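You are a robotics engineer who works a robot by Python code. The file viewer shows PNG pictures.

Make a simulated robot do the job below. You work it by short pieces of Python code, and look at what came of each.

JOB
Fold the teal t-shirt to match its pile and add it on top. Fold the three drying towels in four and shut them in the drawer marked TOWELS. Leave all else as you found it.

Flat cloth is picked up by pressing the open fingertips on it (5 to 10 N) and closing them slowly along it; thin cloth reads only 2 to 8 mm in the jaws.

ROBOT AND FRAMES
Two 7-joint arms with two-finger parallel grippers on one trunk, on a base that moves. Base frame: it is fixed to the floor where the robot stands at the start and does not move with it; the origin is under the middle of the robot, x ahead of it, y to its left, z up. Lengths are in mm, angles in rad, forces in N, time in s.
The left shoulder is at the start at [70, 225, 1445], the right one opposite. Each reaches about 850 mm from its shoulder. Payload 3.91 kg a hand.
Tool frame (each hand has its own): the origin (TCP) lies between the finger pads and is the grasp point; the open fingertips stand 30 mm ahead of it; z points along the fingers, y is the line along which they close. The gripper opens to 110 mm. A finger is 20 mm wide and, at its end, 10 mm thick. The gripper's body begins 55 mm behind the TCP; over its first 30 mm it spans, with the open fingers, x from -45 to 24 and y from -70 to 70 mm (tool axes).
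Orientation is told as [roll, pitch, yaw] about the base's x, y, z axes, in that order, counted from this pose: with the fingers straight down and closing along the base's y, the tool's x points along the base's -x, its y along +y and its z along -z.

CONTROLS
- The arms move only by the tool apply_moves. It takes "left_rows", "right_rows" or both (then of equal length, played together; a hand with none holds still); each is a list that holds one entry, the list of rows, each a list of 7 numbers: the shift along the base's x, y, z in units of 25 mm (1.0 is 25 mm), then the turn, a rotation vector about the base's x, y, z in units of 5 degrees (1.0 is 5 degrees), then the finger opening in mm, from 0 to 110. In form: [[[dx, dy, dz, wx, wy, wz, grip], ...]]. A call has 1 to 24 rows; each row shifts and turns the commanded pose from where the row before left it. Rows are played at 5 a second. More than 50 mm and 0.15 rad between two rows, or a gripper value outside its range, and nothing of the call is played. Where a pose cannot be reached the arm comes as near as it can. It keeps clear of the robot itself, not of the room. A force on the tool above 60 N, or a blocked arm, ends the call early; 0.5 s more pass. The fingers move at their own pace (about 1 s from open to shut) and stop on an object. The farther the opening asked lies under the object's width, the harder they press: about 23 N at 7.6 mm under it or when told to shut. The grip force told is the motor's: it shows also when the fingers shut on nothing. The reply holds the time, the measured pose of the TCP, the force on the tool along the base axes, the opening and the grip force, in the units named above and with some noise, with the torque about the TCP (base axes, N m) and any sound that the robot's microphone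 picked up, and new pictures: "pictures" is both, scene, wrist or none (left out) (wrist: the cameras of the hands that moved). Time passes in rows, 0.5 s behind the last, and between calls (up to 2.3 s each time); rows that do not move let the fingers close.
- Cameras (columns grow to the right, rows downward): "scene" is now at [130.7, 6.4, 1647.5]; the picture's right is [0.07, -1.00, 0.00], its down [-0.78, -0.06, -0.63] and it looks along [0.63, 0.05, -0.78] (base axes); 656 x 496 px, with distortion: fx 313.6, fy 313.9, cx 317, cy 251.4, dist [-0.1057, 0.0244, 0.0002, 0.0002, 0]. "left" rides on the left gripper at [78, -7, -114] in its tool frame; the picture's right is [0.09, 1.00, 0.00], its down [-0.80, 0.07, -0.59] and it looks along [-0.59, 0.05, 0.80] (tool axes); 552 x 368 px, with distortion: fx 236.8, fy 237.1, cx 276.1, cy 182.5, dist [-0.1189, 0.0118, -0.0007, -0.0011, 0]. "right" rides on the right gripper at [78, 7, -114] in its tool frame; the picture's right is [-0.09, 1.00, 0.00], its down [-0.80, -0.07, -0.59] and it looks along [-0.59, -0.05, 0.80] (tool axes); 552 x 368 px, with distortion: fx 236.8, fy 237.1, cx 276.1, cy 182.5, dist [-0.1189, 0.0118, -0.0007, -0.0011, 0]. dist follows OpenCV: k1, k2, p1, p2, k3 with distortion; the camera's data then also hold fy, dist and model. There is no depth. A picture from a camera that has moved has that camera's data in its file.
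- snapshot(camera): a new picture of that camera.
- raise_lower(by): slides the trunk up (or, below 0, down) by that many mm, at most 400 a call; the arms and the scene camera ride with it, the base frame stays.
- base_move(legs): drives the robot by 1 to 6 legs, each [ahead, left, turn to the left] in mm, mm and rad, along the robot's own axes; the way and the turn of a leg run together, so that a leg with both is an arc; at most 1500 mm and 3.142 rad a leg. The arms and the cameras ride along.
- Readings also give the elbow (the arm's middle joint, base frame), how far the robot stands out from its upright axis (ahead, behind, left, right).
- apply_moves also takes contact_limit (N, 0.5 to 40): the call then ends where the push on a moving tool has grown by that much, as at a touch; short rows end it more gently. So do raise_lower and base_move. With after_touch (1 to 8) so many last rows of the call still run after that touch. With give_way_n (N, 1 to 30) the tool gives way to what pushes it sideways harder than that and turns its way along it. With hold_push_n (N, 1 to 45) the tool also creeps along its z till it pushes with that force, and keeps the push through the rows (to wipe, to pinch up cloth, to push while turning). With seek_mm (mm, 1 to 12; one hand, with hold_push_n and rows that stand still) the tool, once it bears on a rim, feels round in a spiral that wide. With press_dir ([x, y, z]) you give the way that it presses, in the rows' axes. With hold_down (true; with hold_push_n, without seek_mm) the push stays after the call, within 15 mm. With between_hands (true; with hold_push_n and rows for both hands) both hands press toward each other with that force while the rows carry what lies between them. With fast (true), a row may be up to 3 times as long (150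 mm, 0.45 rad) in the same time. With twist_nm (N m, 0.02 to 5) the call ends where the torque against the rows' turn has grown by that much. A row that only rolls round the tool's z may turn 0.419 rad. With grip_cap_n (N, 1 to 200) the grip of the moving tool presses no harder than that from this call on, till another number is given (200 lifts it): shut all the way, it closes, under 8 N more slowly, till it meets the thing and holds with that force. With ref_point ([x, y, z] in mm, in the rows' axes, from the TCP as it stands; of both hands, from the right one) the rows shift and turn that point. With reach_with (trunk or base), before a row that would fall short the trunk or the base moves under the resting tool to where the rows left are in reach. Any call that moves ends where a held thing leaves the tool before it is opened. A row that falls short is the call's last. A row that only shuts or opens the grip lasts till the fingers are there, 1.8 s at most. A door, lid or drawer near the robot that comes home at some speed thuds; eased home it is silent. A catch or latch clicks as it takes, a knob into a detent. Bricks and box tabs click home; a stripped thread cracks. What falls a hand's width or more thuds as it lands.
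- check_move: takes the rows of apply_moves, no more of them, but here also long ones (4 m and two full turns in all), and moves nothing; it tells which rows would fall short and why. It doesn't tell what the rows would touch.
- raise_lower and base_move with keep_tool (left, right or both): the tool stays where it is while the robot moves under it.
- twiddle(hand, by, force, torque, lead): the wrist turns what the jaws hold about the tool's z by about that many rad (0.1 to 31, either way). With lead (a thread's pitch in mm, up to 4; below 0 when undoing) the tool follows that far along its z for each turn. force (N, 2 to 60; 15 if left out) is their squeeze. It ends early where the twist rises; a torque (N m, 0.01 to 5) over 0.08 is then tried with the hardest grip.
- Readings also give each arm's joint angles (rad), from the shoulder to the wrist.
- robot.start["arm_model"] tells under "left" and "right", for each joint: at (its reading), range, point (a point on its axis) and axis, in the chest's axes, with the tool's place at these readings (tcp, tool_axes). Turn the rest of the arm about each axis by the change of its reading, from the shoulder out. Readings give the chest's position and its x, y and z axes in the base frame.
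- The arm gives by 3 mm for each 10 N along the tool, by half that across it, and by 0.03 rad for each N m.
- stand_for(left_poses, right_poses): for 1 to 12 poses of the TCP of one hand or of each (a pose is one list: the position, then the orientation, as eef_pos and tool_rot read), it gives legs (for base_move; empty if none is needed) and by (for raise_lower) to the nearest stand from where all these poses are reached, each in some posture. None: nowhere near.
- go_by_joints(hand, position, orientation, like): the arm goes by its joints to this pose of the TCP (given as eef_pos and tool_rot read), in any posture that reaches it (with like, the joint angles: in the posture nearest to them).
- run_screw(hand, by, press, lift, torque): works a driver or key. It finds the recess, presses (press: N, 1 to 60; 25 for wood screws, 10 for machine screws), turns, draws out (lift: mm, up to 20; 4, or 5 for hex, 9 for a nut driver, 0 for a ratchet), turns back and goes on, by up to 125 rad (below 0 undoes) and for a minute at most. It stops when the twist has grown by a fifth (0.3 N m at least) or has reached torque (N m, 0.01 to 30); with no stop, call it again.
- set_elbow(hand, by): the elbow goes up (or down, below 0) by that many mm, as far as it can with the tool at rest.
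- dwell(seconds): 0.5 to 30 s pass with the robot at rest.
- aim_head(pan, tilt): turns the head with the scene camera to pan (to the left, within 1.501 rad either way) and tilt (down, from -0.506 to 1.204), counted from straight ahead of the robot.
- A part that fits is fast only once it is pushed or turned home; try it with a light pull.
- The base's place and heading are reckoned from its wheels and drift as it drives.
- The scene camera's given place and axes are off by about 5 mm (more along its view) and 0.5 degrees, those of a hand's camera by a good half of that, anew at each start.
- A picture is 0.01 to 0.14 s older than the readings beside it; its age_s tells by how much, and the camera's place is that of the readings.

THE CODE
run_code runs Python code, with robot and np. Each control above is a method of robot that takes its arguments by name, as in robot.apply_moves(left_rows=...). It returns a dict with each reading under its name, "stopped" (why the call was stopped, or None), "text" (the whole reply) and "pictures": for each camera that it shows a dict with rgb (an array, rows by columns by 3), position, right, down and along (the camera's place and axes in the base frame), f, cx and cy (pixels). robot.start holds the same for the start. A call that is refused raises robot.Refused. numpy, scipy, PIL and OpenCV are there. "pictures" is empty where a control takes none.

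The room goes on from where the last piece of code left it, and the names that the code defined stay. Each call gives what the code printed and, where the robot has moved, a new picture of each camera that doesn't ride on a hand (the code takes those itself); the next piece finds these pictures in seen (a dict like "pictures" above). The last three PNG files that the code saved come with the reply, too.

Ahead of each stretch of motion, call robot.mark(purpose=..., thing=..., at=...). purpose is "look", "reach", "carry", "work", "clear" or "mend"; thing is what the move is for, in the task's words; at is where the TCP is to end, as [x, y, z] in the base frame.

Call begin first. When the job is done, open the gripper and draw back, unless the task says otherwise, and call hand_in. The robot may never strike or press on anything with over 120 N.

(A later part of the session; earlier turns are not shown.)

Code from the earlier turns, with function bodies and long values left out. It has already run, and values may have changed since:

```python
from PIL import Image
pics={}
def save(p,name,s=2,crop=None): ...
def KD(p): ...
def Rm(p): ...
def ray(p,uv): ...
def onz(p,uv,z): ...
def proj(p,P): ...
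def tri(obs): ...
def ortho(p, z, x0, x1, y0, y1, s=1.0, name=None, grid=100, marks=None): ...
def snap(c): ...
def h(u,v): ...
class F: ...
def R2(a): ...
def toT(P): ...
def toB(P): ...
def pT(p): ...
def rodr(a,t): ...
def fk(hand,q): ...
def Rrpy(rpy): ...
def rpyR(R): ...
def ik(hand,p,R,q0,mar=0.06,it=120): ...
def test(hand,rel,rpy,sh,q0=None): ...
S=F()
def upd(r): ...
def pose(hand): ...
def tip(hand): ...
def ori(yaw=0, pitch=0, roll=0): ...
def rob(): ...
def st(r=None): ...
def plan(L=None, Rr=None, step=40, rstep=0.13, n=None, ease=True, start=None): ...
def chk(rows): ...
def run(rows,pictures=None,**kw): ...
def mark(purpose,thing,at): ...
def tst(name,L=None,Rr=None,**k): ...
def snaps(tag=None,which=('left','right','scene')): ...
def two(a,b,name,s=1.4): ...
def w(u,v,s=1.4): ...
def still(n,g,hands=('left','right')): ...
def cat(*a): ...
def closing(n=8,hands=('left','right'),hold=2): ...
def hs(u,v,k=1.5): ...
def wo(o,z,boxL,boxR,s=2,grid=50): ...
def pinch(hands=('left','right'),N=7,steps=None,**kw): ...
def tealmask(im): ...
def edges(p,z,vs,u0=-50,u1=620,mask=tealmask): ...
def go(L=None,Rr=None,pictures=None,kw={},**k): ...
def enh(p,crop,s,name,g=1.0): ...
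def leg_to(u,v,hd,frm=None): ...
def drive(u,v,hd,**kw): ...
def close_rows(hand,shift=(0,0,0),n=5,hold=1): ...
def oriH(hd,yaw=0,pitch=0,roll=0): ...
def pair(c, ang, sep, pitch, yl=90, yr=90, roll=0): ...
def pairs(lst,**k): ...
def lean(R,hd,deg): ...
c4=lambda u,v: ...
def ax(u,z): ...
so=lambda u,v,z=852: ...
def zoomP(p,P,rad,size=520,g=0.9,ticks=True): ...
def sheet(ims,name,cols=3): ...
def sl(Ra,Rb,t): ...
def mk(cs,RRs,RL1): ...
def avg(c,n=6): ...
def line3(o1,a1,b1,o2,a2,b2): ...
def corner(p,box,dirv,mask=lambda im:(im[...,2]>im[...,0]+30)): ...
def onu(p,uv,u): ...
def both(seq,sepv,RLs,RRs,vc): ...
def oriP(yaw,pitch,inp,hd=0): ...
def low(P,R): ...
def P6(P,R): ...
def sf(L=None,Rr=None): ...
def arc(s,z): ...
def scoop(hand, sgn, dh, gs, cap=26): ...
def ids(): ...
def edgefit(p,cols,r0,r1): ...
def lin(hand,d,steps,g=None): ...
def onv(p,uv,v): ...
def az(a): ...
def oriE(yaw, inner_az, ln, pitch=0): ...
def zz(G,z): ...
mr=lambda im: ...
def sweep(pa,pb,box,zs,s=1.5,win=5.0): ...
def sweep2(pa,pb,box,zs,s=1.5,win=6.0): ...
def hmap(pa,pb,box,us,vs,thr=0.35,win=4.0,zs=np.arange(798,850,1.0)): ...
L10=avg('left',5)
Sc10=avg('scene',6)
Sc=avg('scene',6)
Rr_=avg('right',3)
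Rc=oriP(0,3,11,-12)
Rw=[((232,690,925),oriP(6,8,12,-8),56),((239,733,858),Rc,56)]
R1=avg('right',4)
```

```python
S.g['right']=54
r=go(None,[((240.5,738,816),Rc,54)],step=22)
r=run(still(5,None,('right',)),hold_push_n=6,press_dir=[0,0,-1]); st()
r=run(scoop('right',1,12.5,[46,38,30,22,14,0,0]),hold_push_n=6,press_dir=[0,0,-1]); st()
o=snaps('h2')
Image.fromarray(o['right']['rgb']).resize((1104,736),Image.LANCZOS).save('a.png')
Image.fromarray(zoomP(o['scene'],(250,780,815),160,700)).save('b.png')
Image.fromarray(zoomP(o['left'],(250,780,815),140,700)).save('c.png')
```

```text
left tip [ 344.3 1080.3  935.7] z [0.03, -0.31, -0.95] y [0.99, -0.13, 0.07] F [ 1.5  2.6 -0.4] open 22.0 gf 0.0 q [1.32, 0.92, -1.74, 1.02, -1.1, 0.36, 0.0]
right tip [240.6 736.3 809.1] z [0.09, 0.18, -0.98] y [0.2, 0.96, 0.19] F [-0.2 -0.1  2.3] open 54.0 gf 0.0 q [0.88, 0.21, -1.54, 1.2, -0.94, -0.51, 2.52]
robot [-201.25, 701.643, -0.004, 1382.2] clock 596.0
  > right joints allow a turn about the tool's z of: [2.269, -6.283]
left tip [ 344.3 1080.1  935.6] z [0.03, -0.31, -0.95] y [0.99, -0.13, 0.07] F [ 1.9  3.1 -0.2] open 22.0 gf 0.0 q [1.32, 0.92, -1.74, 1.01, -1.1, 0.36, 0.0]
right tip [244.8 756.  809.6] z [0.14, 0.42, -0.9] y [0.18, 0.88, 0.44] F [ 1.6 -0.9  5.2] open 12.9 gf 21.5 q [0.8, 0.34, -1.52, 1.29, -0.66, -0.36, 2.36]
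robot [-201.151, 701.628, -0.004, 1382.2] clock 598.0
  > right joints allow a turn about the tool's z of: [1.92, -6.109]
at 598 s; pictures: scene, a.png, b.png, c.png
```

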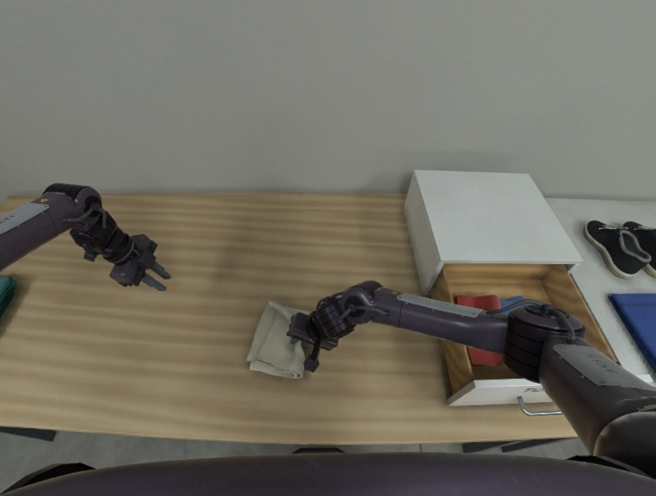

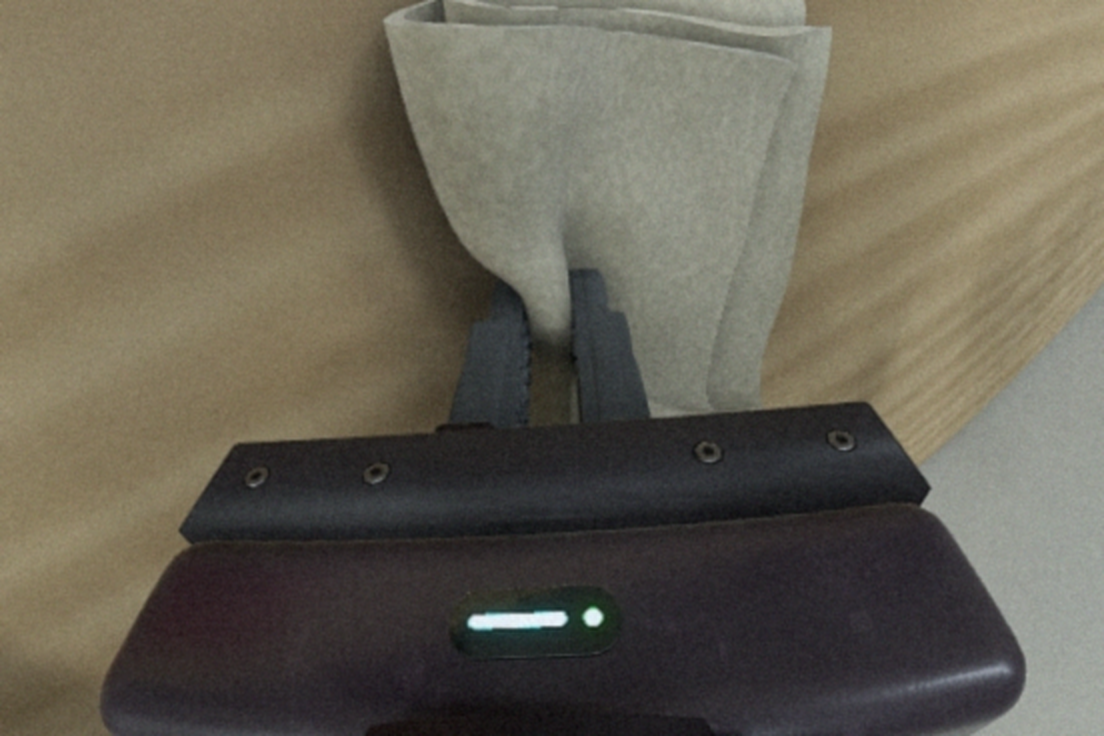

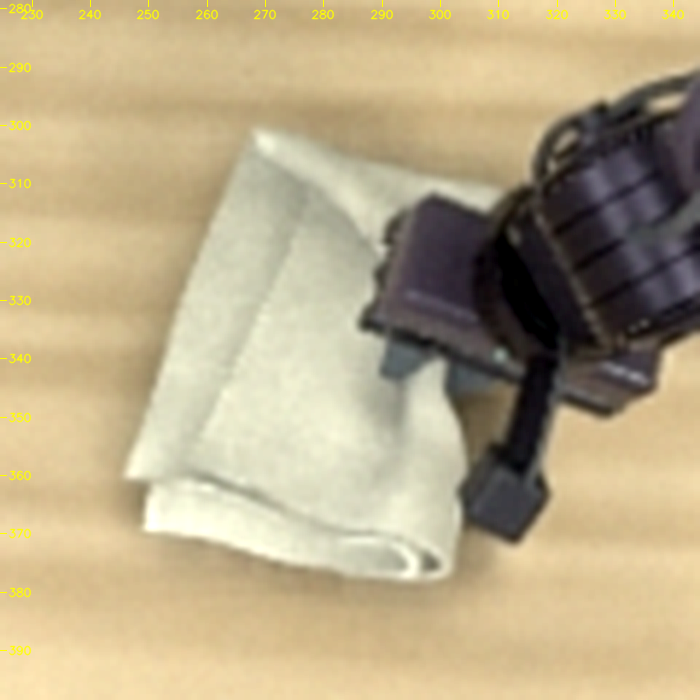

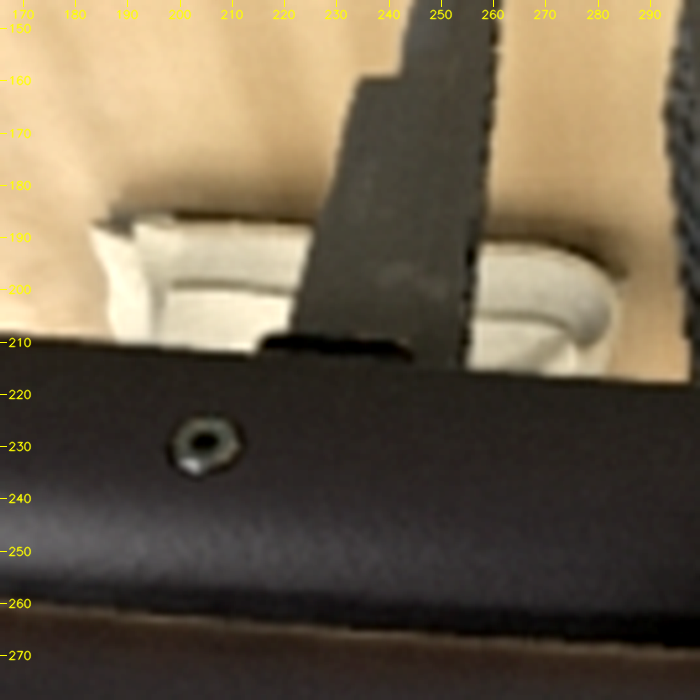

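```python
mark('carry','cream towel',(250,252,870))
Rk=oriP(0,4,27)
Rw=[((245,752,835),oriP(0,3,26,-11),0),((246,715,895),oriP(0,4,26,-7),0),((247,630,935),oriP(0,4,27,-2),0),((248,520,940),Rk,0)]
tst('all',None,Rw+[((250,410,948),Rk,0),((250,365,947),Rk,0),((250,328,934),Rk,0),((250,292,915),Rk,0),((250,255,880),Rk,0)])
r=go(None,Rw,step=36)
o=snaps('h3'); st(); Sc=avg('scene',4)
Image.fromarray(o['right']['rgb']).resize((1104,736),Image.LANCZOS).save('a.png')
Image.fromarray(zoomP(Sc,(250,530,890),170,700)).save('b.png')
Image.fromarray(o['left']['rgb']).resize((1104,736),Image.LANCZOS).save('c.png')
```

```text
all 16 every row is in reach
left tip [ 344.4 1079.7  935.9] z [0.03, -0.31, -0.95] y [0.99, -0.13, 0.08] F [ 0.8  1.1 -0.2] open 22.0 gf 0.1 q [1.32, 0.92, -1.74, 1.01, -1.1, 0.37, 0.0]
right tip [247.4 519.9 938.2] z [0.06, 0.45, -0.89] y [-0.03, 0.89, 0.45] F [2.4 1.4 0.6] open 12.2 gf 19.0 q [0.96, 1.05, -1.38, 1.74, -0.95, 0.02, 2.11]
robot [-201.25, 701.643, -0.004, 1382.4] clock 600.5
  > right joints allow a turn about the tool's z of: [0.873, -5.411]
at 601 s; pictures: scene, a.png, b.png, c.png
```

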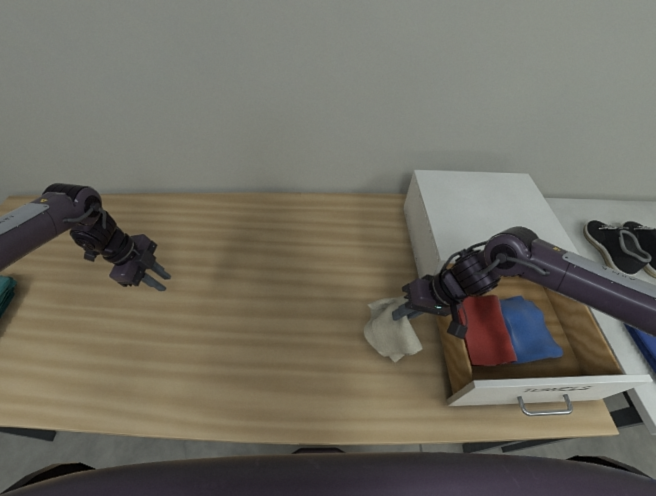

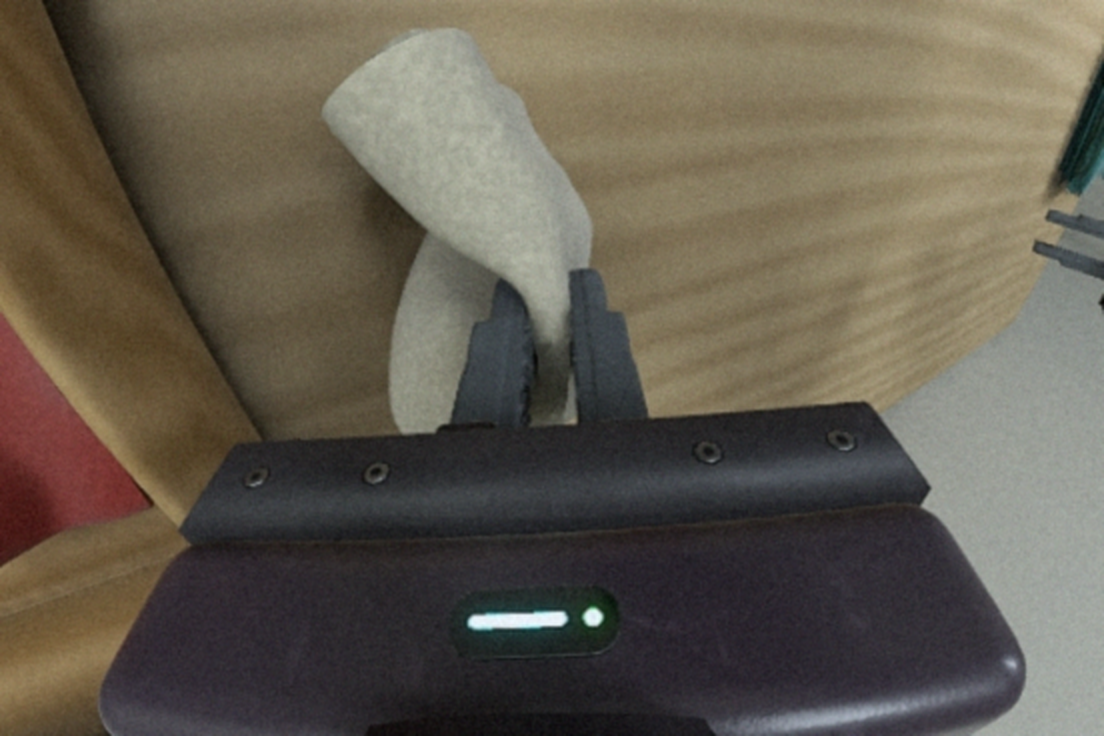

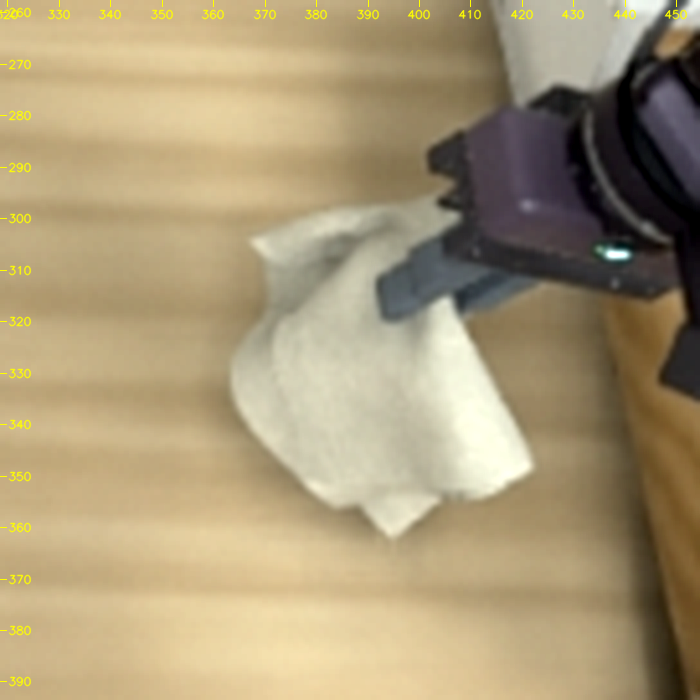

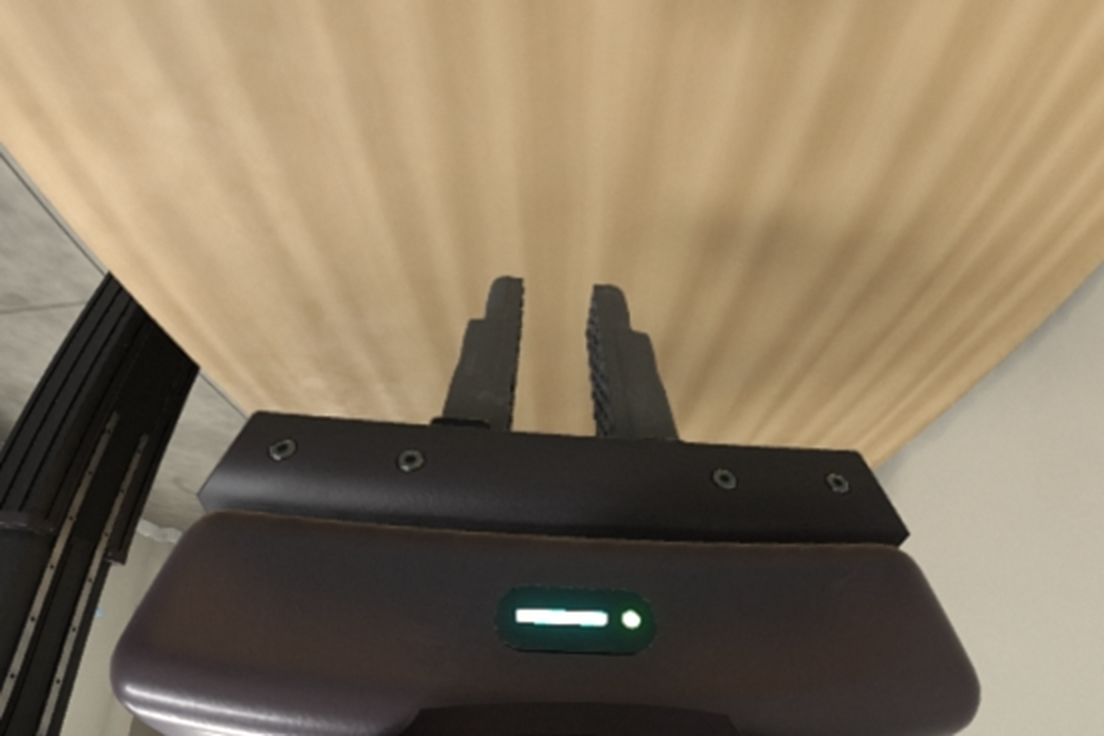

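```python
Rp=o['right']
print('crease near end',tri([(Rp,(162,55)),(Sc,(422,348.5))]))
ortho(Sc,920,50,450,0,450,1.8,'x1.png',50); ortho(Sc,848,50,450,0,450,1.8,'x2.png',50)
sheet([np.array(Image.open('x1.png')),np.array(Image.open('x2.png'))],'a.png',2)
print([k for k in pics][-30:])
```

```text
crease near end (array([180.5, 468.1, 923. ]), [array([1.5, 1.5]), array([0.3, 0.4])])
['e13', 'e14', 'e15', 'e16', 'f1', 'f2', 'f3', 'f4', 'f5', 'f6', 'f7', 'f8', 'f9', 'f10', 'f11', 'g0', 'g1', 'g2', 'g3', 'g4', 'g5', 'g6', 'g7', 'g8', 'g9', 'g10', 'h0', 'h1', 'h2', 'h3']
at 601 s; pictures: x1.png, x2.png, a.png
```

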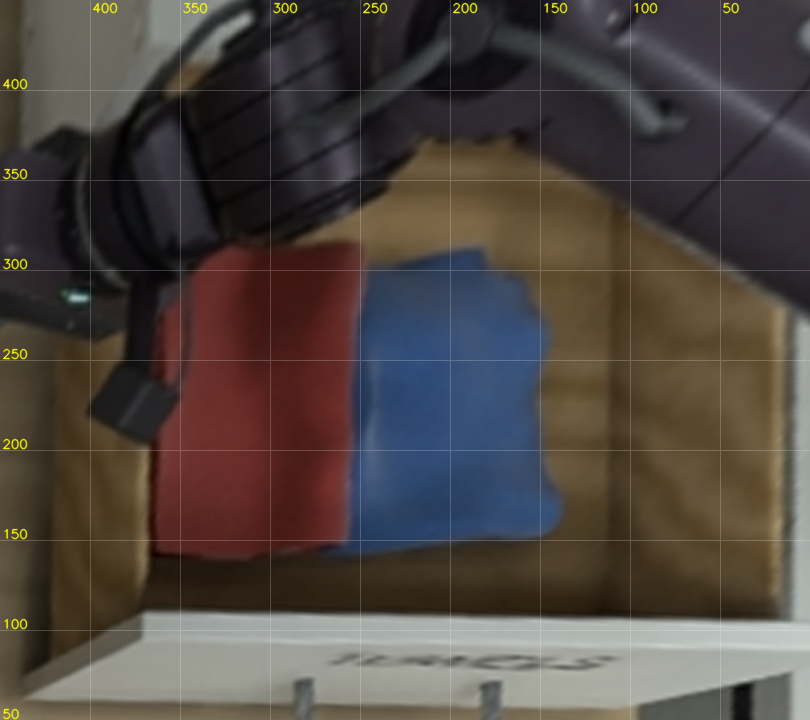

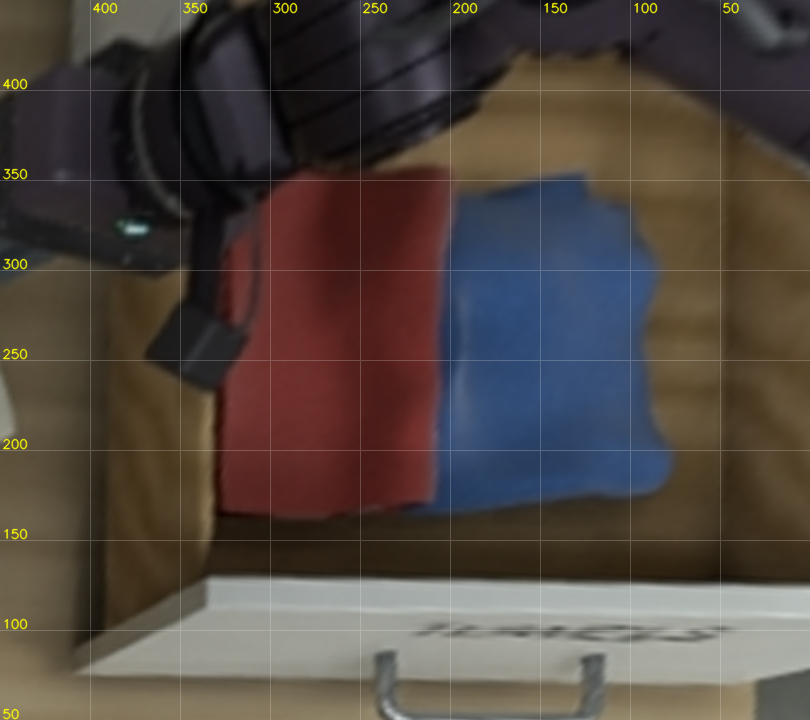

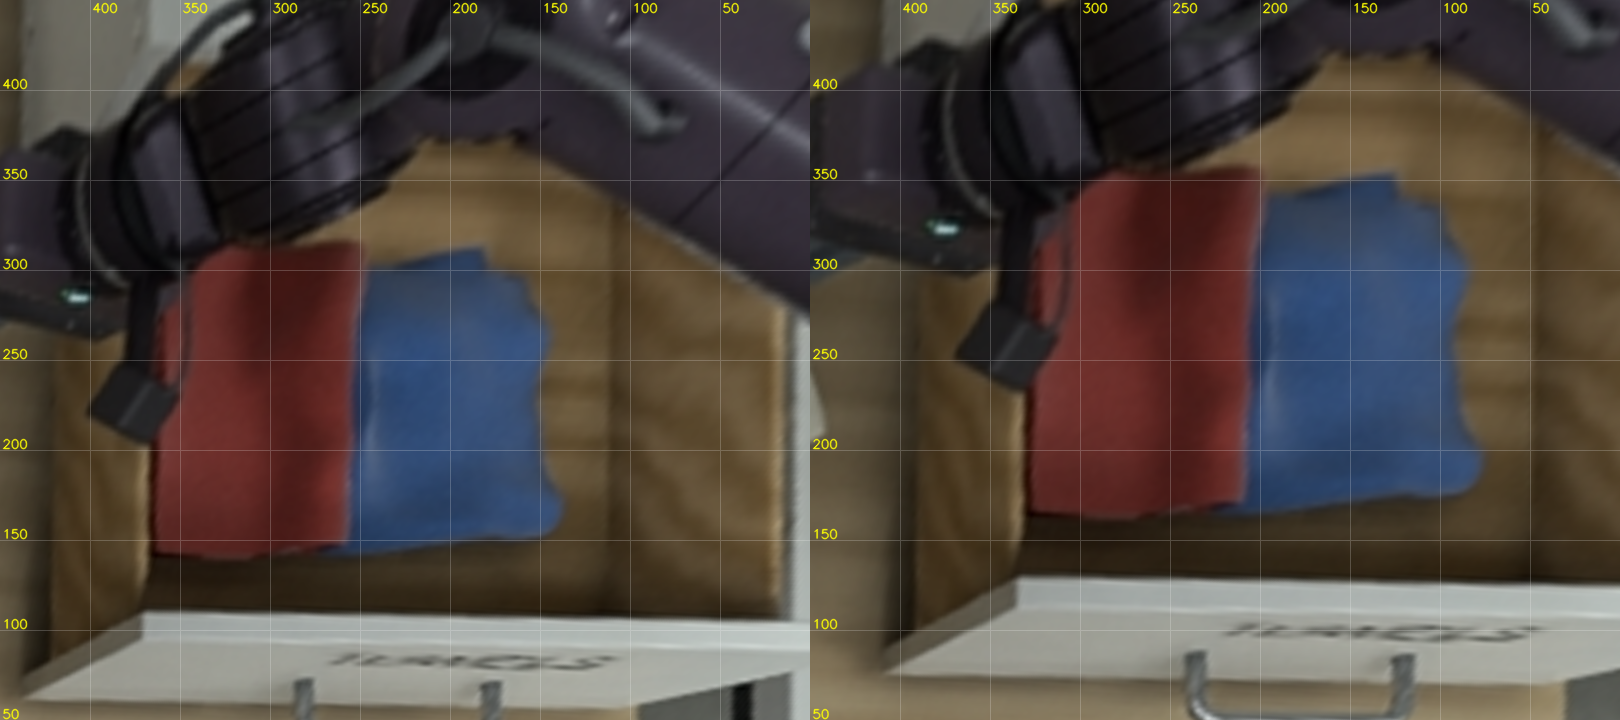

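```python
Sg=pics['g10']['scene']
ortho(Sg,920,50,450,0,450,1.6,'x1.png',50); ortho(Sc,920,50,450,0,450,1.6,'x2.png',50)
ortho(Sg,860,50,450,0,450,1.6,'x3.png',50); ortho(Sc,860,50,450,0,450,1.6,'x4.png',50)
sheet([np.array(Image.open(f'x{i}.png')) for i in(1,2,3,4)],'a.png',2)
import os
for i in(1,2,3,4): os.remove(f'x{i}.png')
```

```text
at 601 s; pictures: a.png
```

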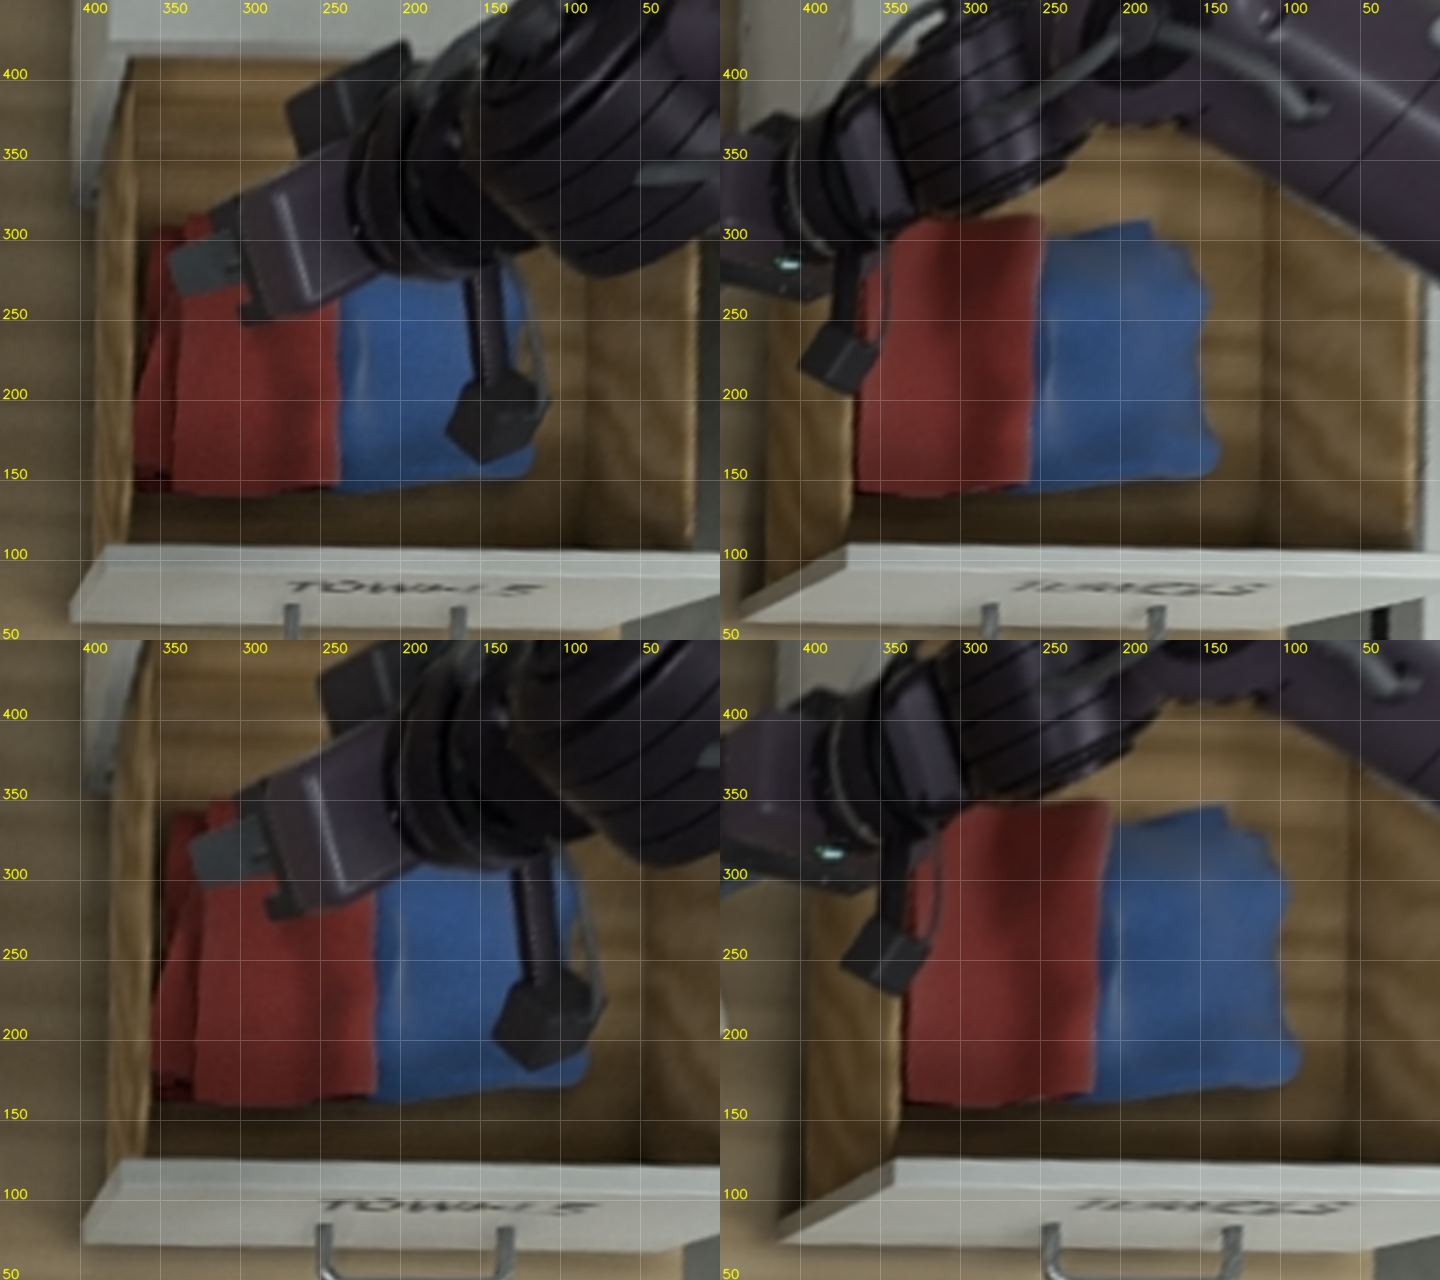

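```python
Rw=[((249,470,953),Rk,0),((250,410,957),Rk,0),((250,360,952),Rk,0),((250,322,937),Rk,0),((250,290,917),Rk,0)]
r=go(None,Rw,step=28)
o=snaps('h4'); st(); Sc=avg('scene',4)
Image.fromarray(o['right']['rgb']).resize((1104,736),Image.LANCZOS).save('a.png')
Image.fromarray(zoomP(Sc,(250,310,900),190,700)).save('b.png')
```

```text
left tip [ 344.4 1079.   936.2] z [0.03, -0.31, -0.95] y [0.99, -0.13, 0.08] F [ 0.3  0.8 -0.8] open 22.0 gf 0.0 q [1.32, 0.92, -1.74, 1.01, -1.1, 0.37, 0.0]
right tip [250.4 289.9 916.2] z [0.06, 0.46, -0.89] y [-0.04, 0.89, 0.45] F [0.1 1.2 0. ] open 11.8 gf 19.5 q [0.99, 1.21, -1.44, 1.23, -1.04, 0.42, 1.56]
robot [-201.25, 701.643, -0.004, 1382.4] clock 603.7
  > right joints allow a turn about the tool's z of: [1.571, -4.887]
at 604 s; pictures: scene, a.png, b.png
```

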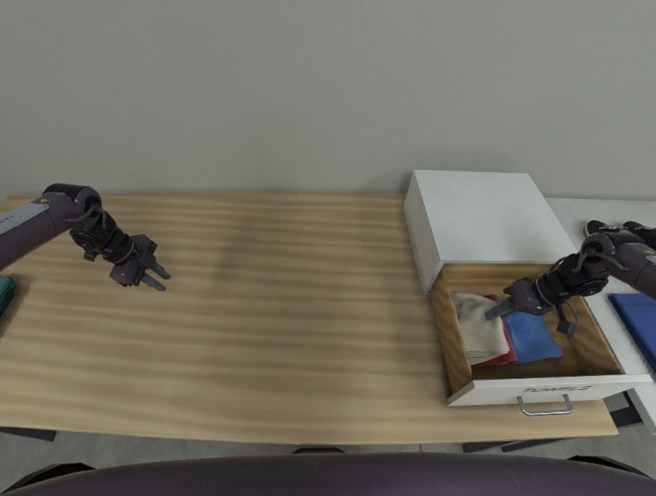

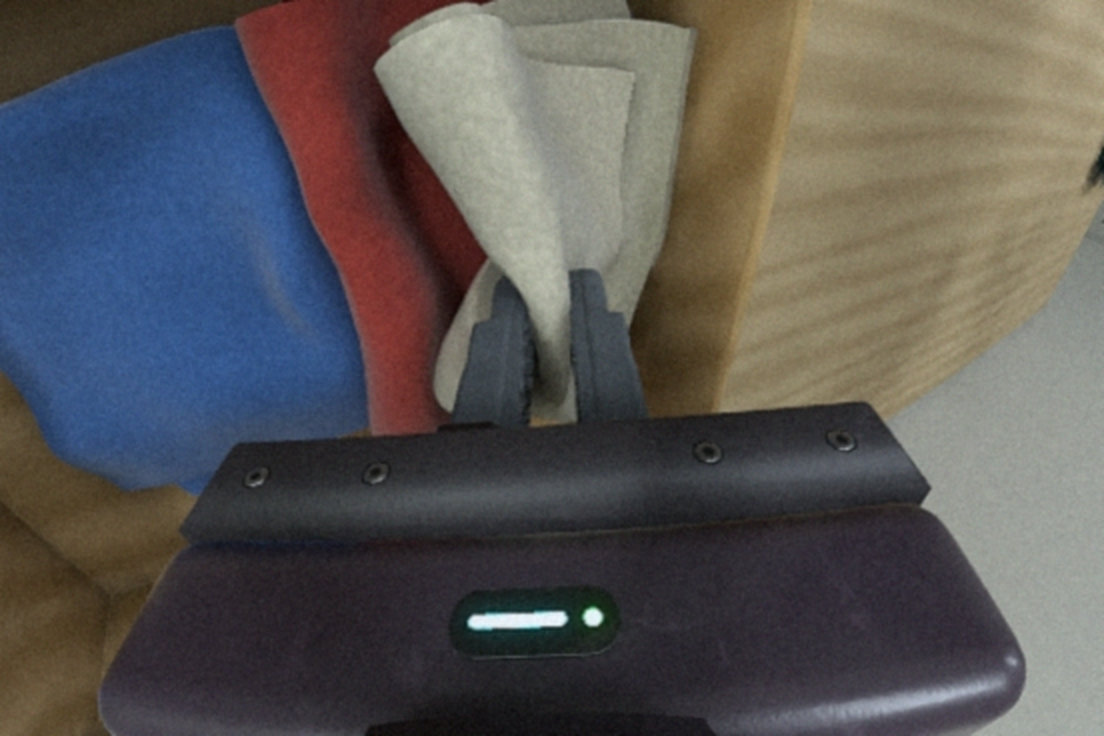

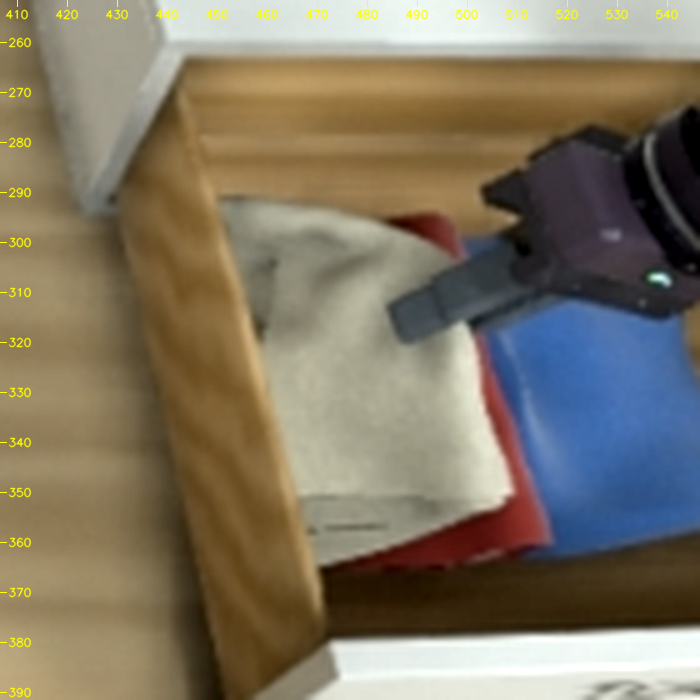

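```python
mark('carry','cream towel',(250,246,876))
Rw=[((250,266,897),oriP(0,4,30),0),((250,246,877),oriP(0,4,33),0)]
tst('lay',None,Rw,step=18)
r=go(None,Rw,step=18)
o=snaps('h5'); st(); Sc=avg('scene',4)
Image.fromarray(o['right']['rgb']).resize((1104,736),Image.LANCZOS).save('a.png')
Image.fromarray(zoomP(Sc,(250,290,880),190,700)).save('b.png')
```

```text
lay 5 every row is in reach
left tip [ 344.5 1079.1  936. ] z [0.03, -0.31, -0.95] y [0.99, -0.13, 0.08] F [ 0.5  0.9 -0.9] open 22.0 gf 0.1 q [1.32, 0.92, -1.74, 1.01, -1.1, 0.36, 0.0]
right tip [250.6 246.3 877.3] z [0.06, 0.55, -0.83] y [-0.04, 0.84, 0.55] F [0.4 1.5 0.5] open 11.8 gf 18.9 q [1.0, 1.0, -1.58, 0.72, -1.09, 0.74, 1.28]
robot [-201.25, 701.643, -0.004, 1382.4] clock 605.1
  > right joints allow a turn about the tool's z of: [2.094, -5.061]
at 605 s; pictures: scene, a.png, b.png
```

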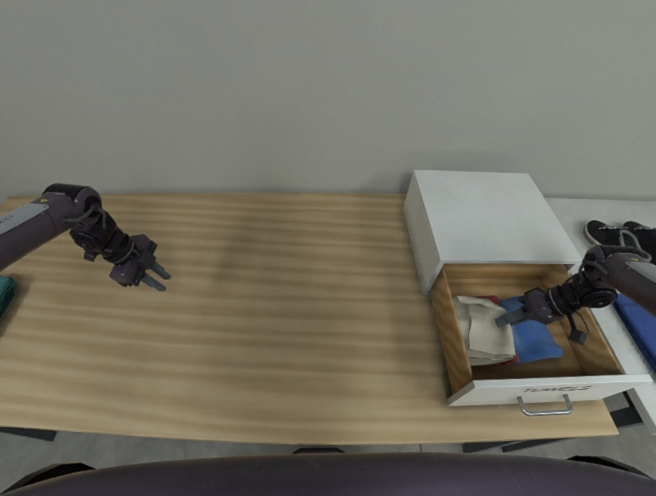

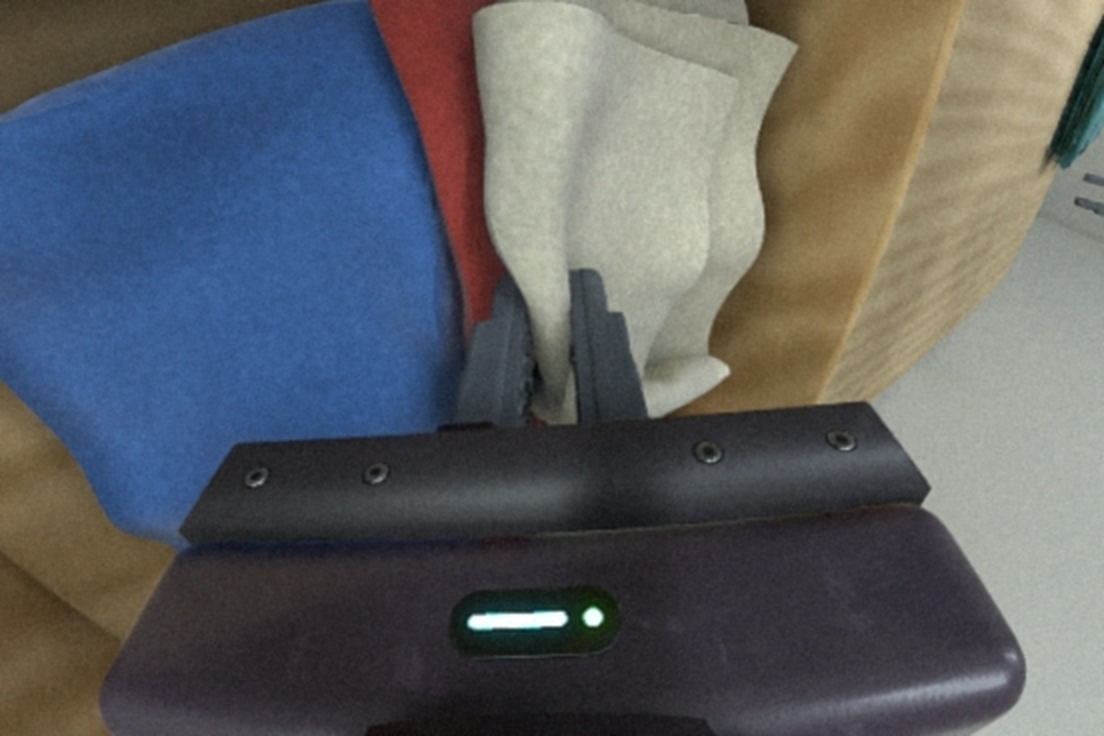

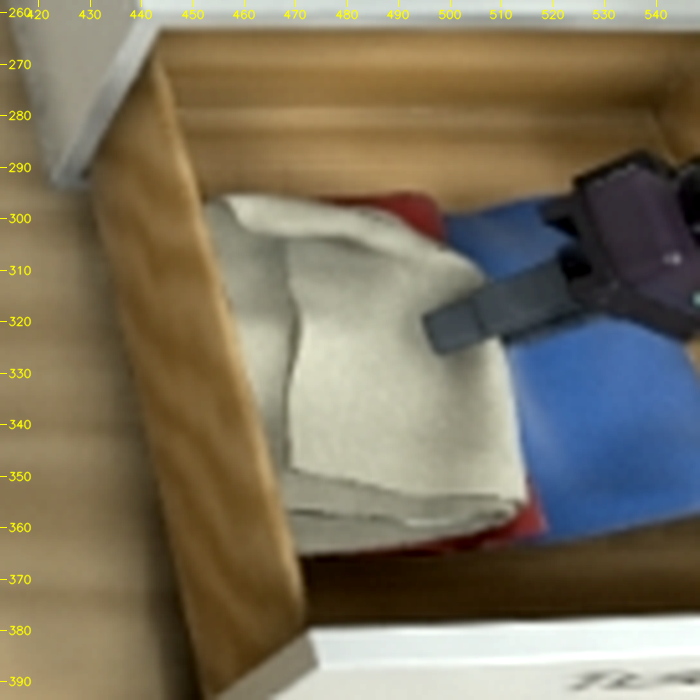

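```python
Rz=oriP(0,4,33); z_=Rz[:,2]
P0=np.array((250,240,875.))
Rw=[(P0,Rz,0)]
back=[(P0-35*z_+[0,-6,0],Rz,30),((246,205,965),oriP(0,6,26),30),((232,255,1045),oriP(5,12,20),34)]
tst('back',None,Rw+back)
r=go(None,Rw,step=10)
r=run(still(1,28,('right',)))
mark('clear','cream towel',(232,255,1045))
r=go(None,back,step=30)
o=snaps('h6'); st(); Sc=avg('scene',4); R6=avg('right',4)
Image.fromarray(R6['rgb']).resize((1104,736),Image.LANCZOS).save('a.png')
Image.fromarray(zoomP(Sc,(250,290,880),190,700)).save('b.png')
```

```text
back 7 every row is in reach
left tip [ 344.5 1078.9  935.9] z [0.03, -0.31, -0.95] y [0.99, -0.13, 0.08] F [ 1.7  1.3 -1. ] open 22.0 gf 0.1 q [1.32, 0.91, -1.74, 1.01, -1.1, 0.37, 0.0]
right tip [ 232.3  255.8 1045.5] z [0.19, 0.35, -0.92] y [-0.15, 0.93, 0.32] F [ 0.9 -0.5 -1.4] open 33.8 gf 0.1 q [1.16, 1.57, -1.36, 1.65, -1.14, 0.32, 1.56]
robot [-201.25, 701.643, -0.004, 1382.4] clock 609.5
  > right joints allow a turn about the tool's z of: [1.396, -4.538]
at 609 s; pictures: scene, a.png, b.png
```

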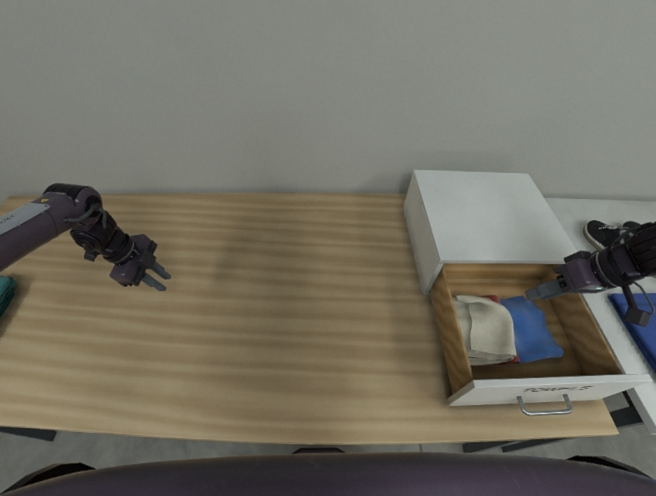

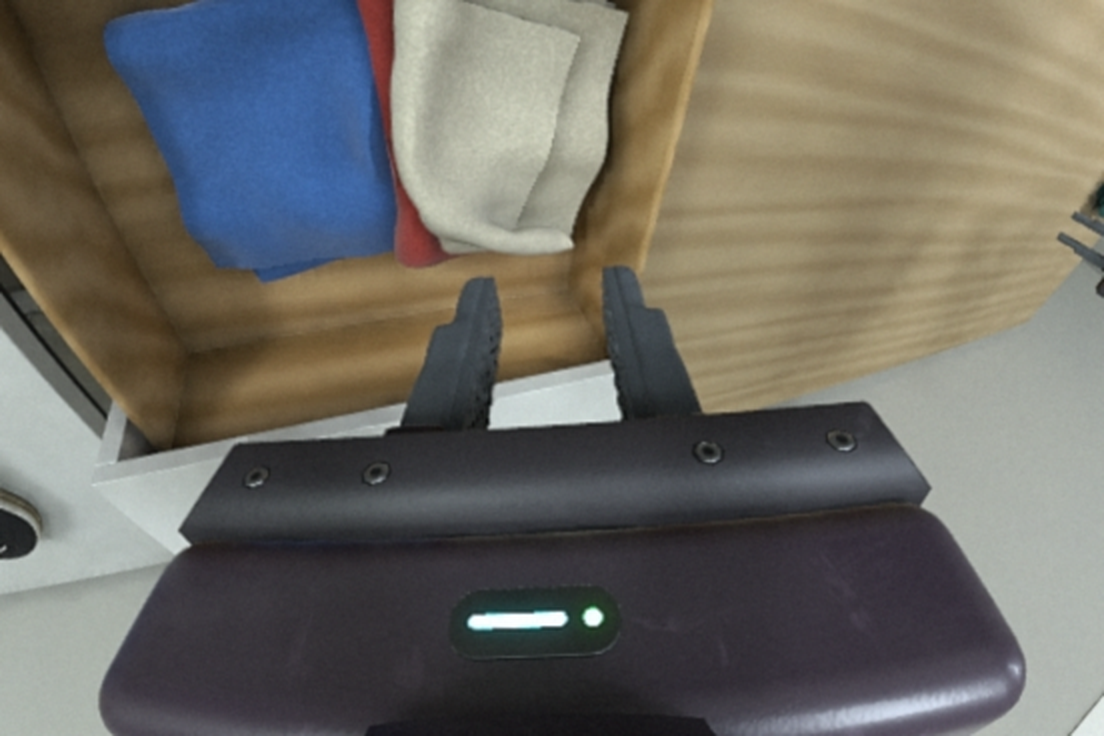

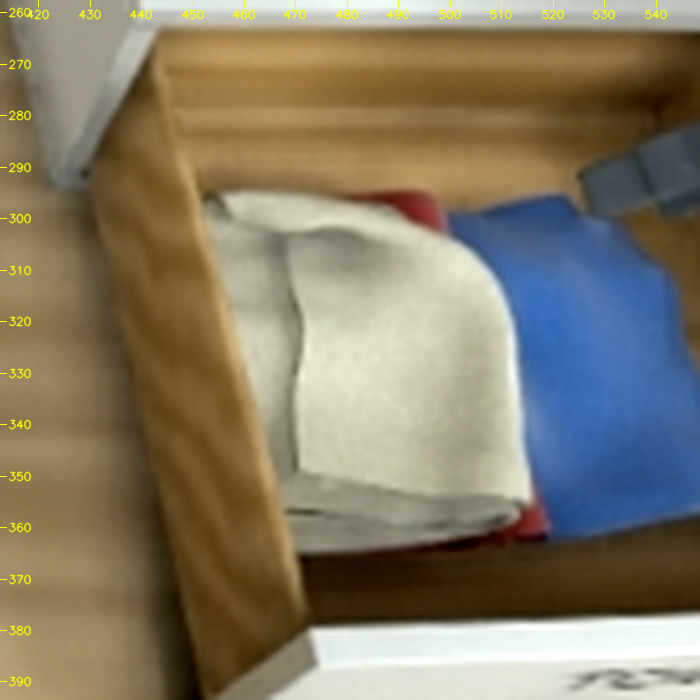

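```python
R6=avg('right',10); Sc=avg('scene',8)
Image.fromarray(enh(R6,(170,0,330,150),6.5,None)).save('a.png')
ortho(R6,875,130,400,170,400,3,'x1.png',20); ortho(Sc,875,130,400,170,400,3,'x2.png',20)
sheet([np.array(Image.open(f'x{i}.png')) for i in(1,2)],'b.png',2)
for i in(1,2): os.remove(f'x{i}.png')
print(R6['position'])
print('fin',tri([(R6,(286,121)),(Sc,(455.5,296.5))]))
print('outer near',tri([(R6,(289.5,19)),(Sc,(470.5,349))]))
print('outer far',tri([(R6,(257.5,115)),(Sc,(468,303.5))]))
```

```text
[ 127.5  206.6 1160.5]
fin (array([329.5, 337.5, 882.4]), [array([0. , 2.5]), array([-0.1,  1.4])])
outer near (array([192.2, 332.2, 872.9]), [array([0.3, 2.4]), array([0.3, 1.1])])
outer far (array([321.5, 298.1, 863.5]), [array([0. , 0.7]), array([-0. ,  0.4])])
at 609 s; pictures: a.png, b.png
```

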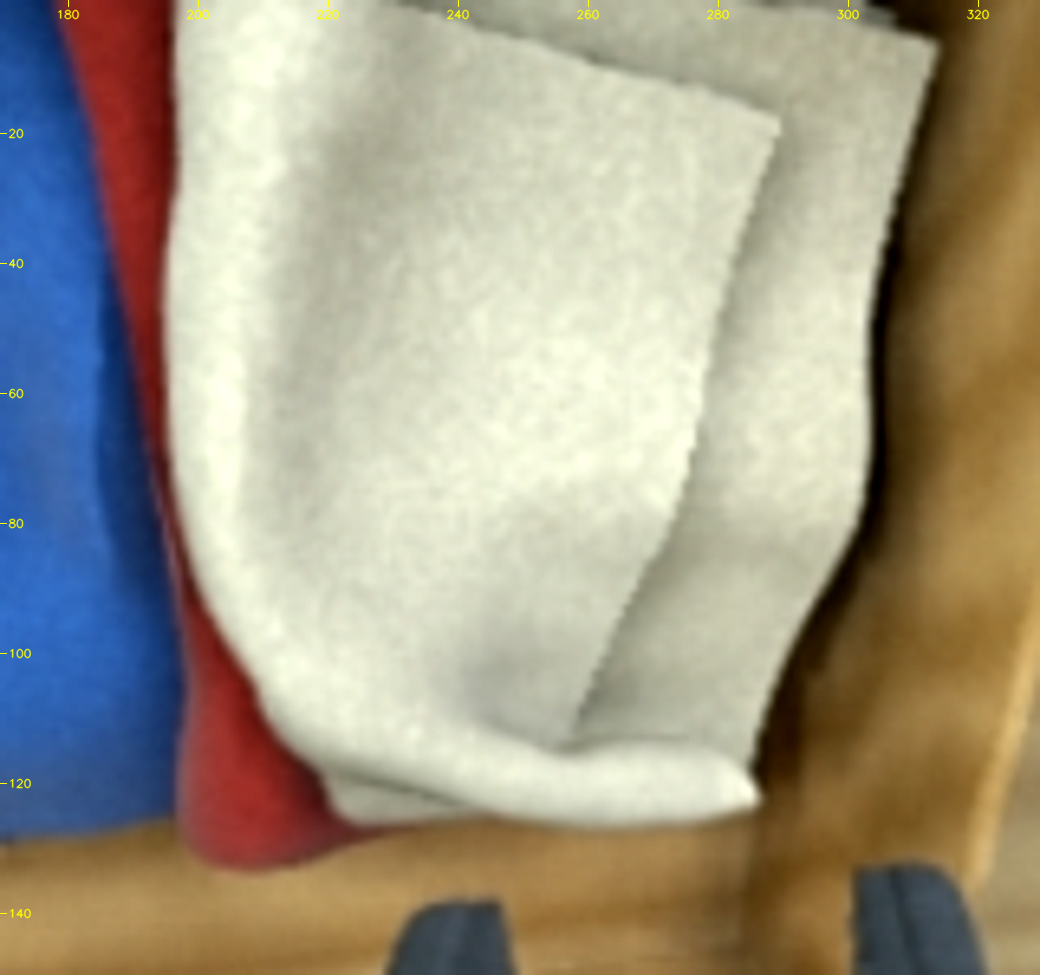

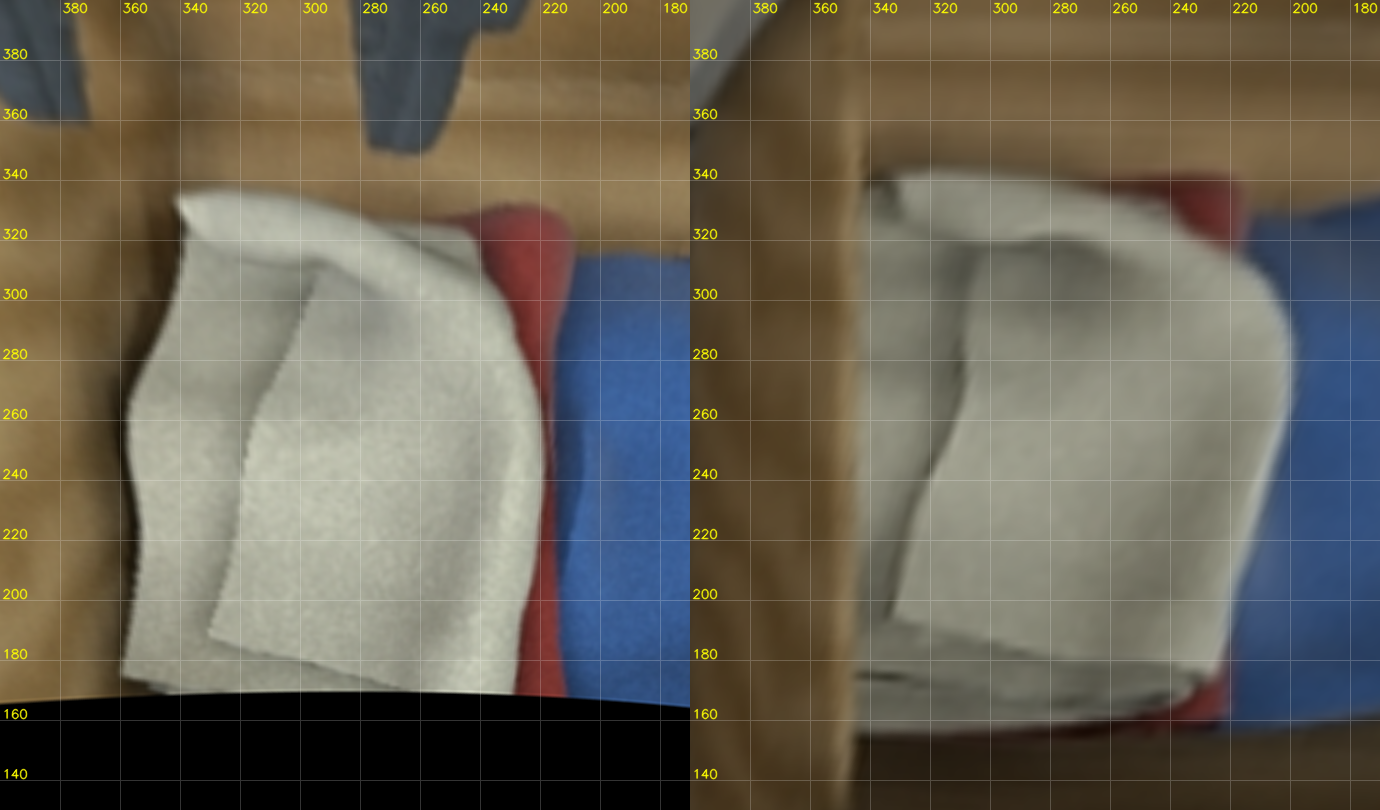

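```python
mark('reach','drawer marked TOWELS',(195,135,1045))
r=drive(-238,582,0)
o=snaps('h7'); R7=avg('right',10); Sc7=avg('scene',8)
Image.fromarray(R7['rgb']).resize((1104,736),Image.LANCZOS).save('a.png')
Image.fromarray(zoomP(R7,(260,280,875),130,900)).save('b.png')
Image.fromarray(zoomP(Sc7,(260,280,875),150,800)).save('c.png')
```

```text
left tip [305.4 960.2 936.9] z [0.03, -0.3, -0.95] y [0.99, -0.13, 0.08] F [ 1.7  1.6 -0.8] open 22.0 gf 0.1 q [1.32, 0.91, -1.74, 1.01, -1.1, 0.37, 0.0]
right tip [ 194.2  136.5 1044.8] z [0.19, 0.35, -0.92] y [-0.15, 0.93, 0.32] F [ 1.6  2.9 -0.1] open 33.8 gf 0.0 q [1.16, 1.57, -1.36, 1.65, -1.13, 0.32, 1.56]
robot [-241.634, 581.366, -0.002, 1382.4] clock 611.4
at 611 s; pictures: scene, a.png, b.png, c.png
```

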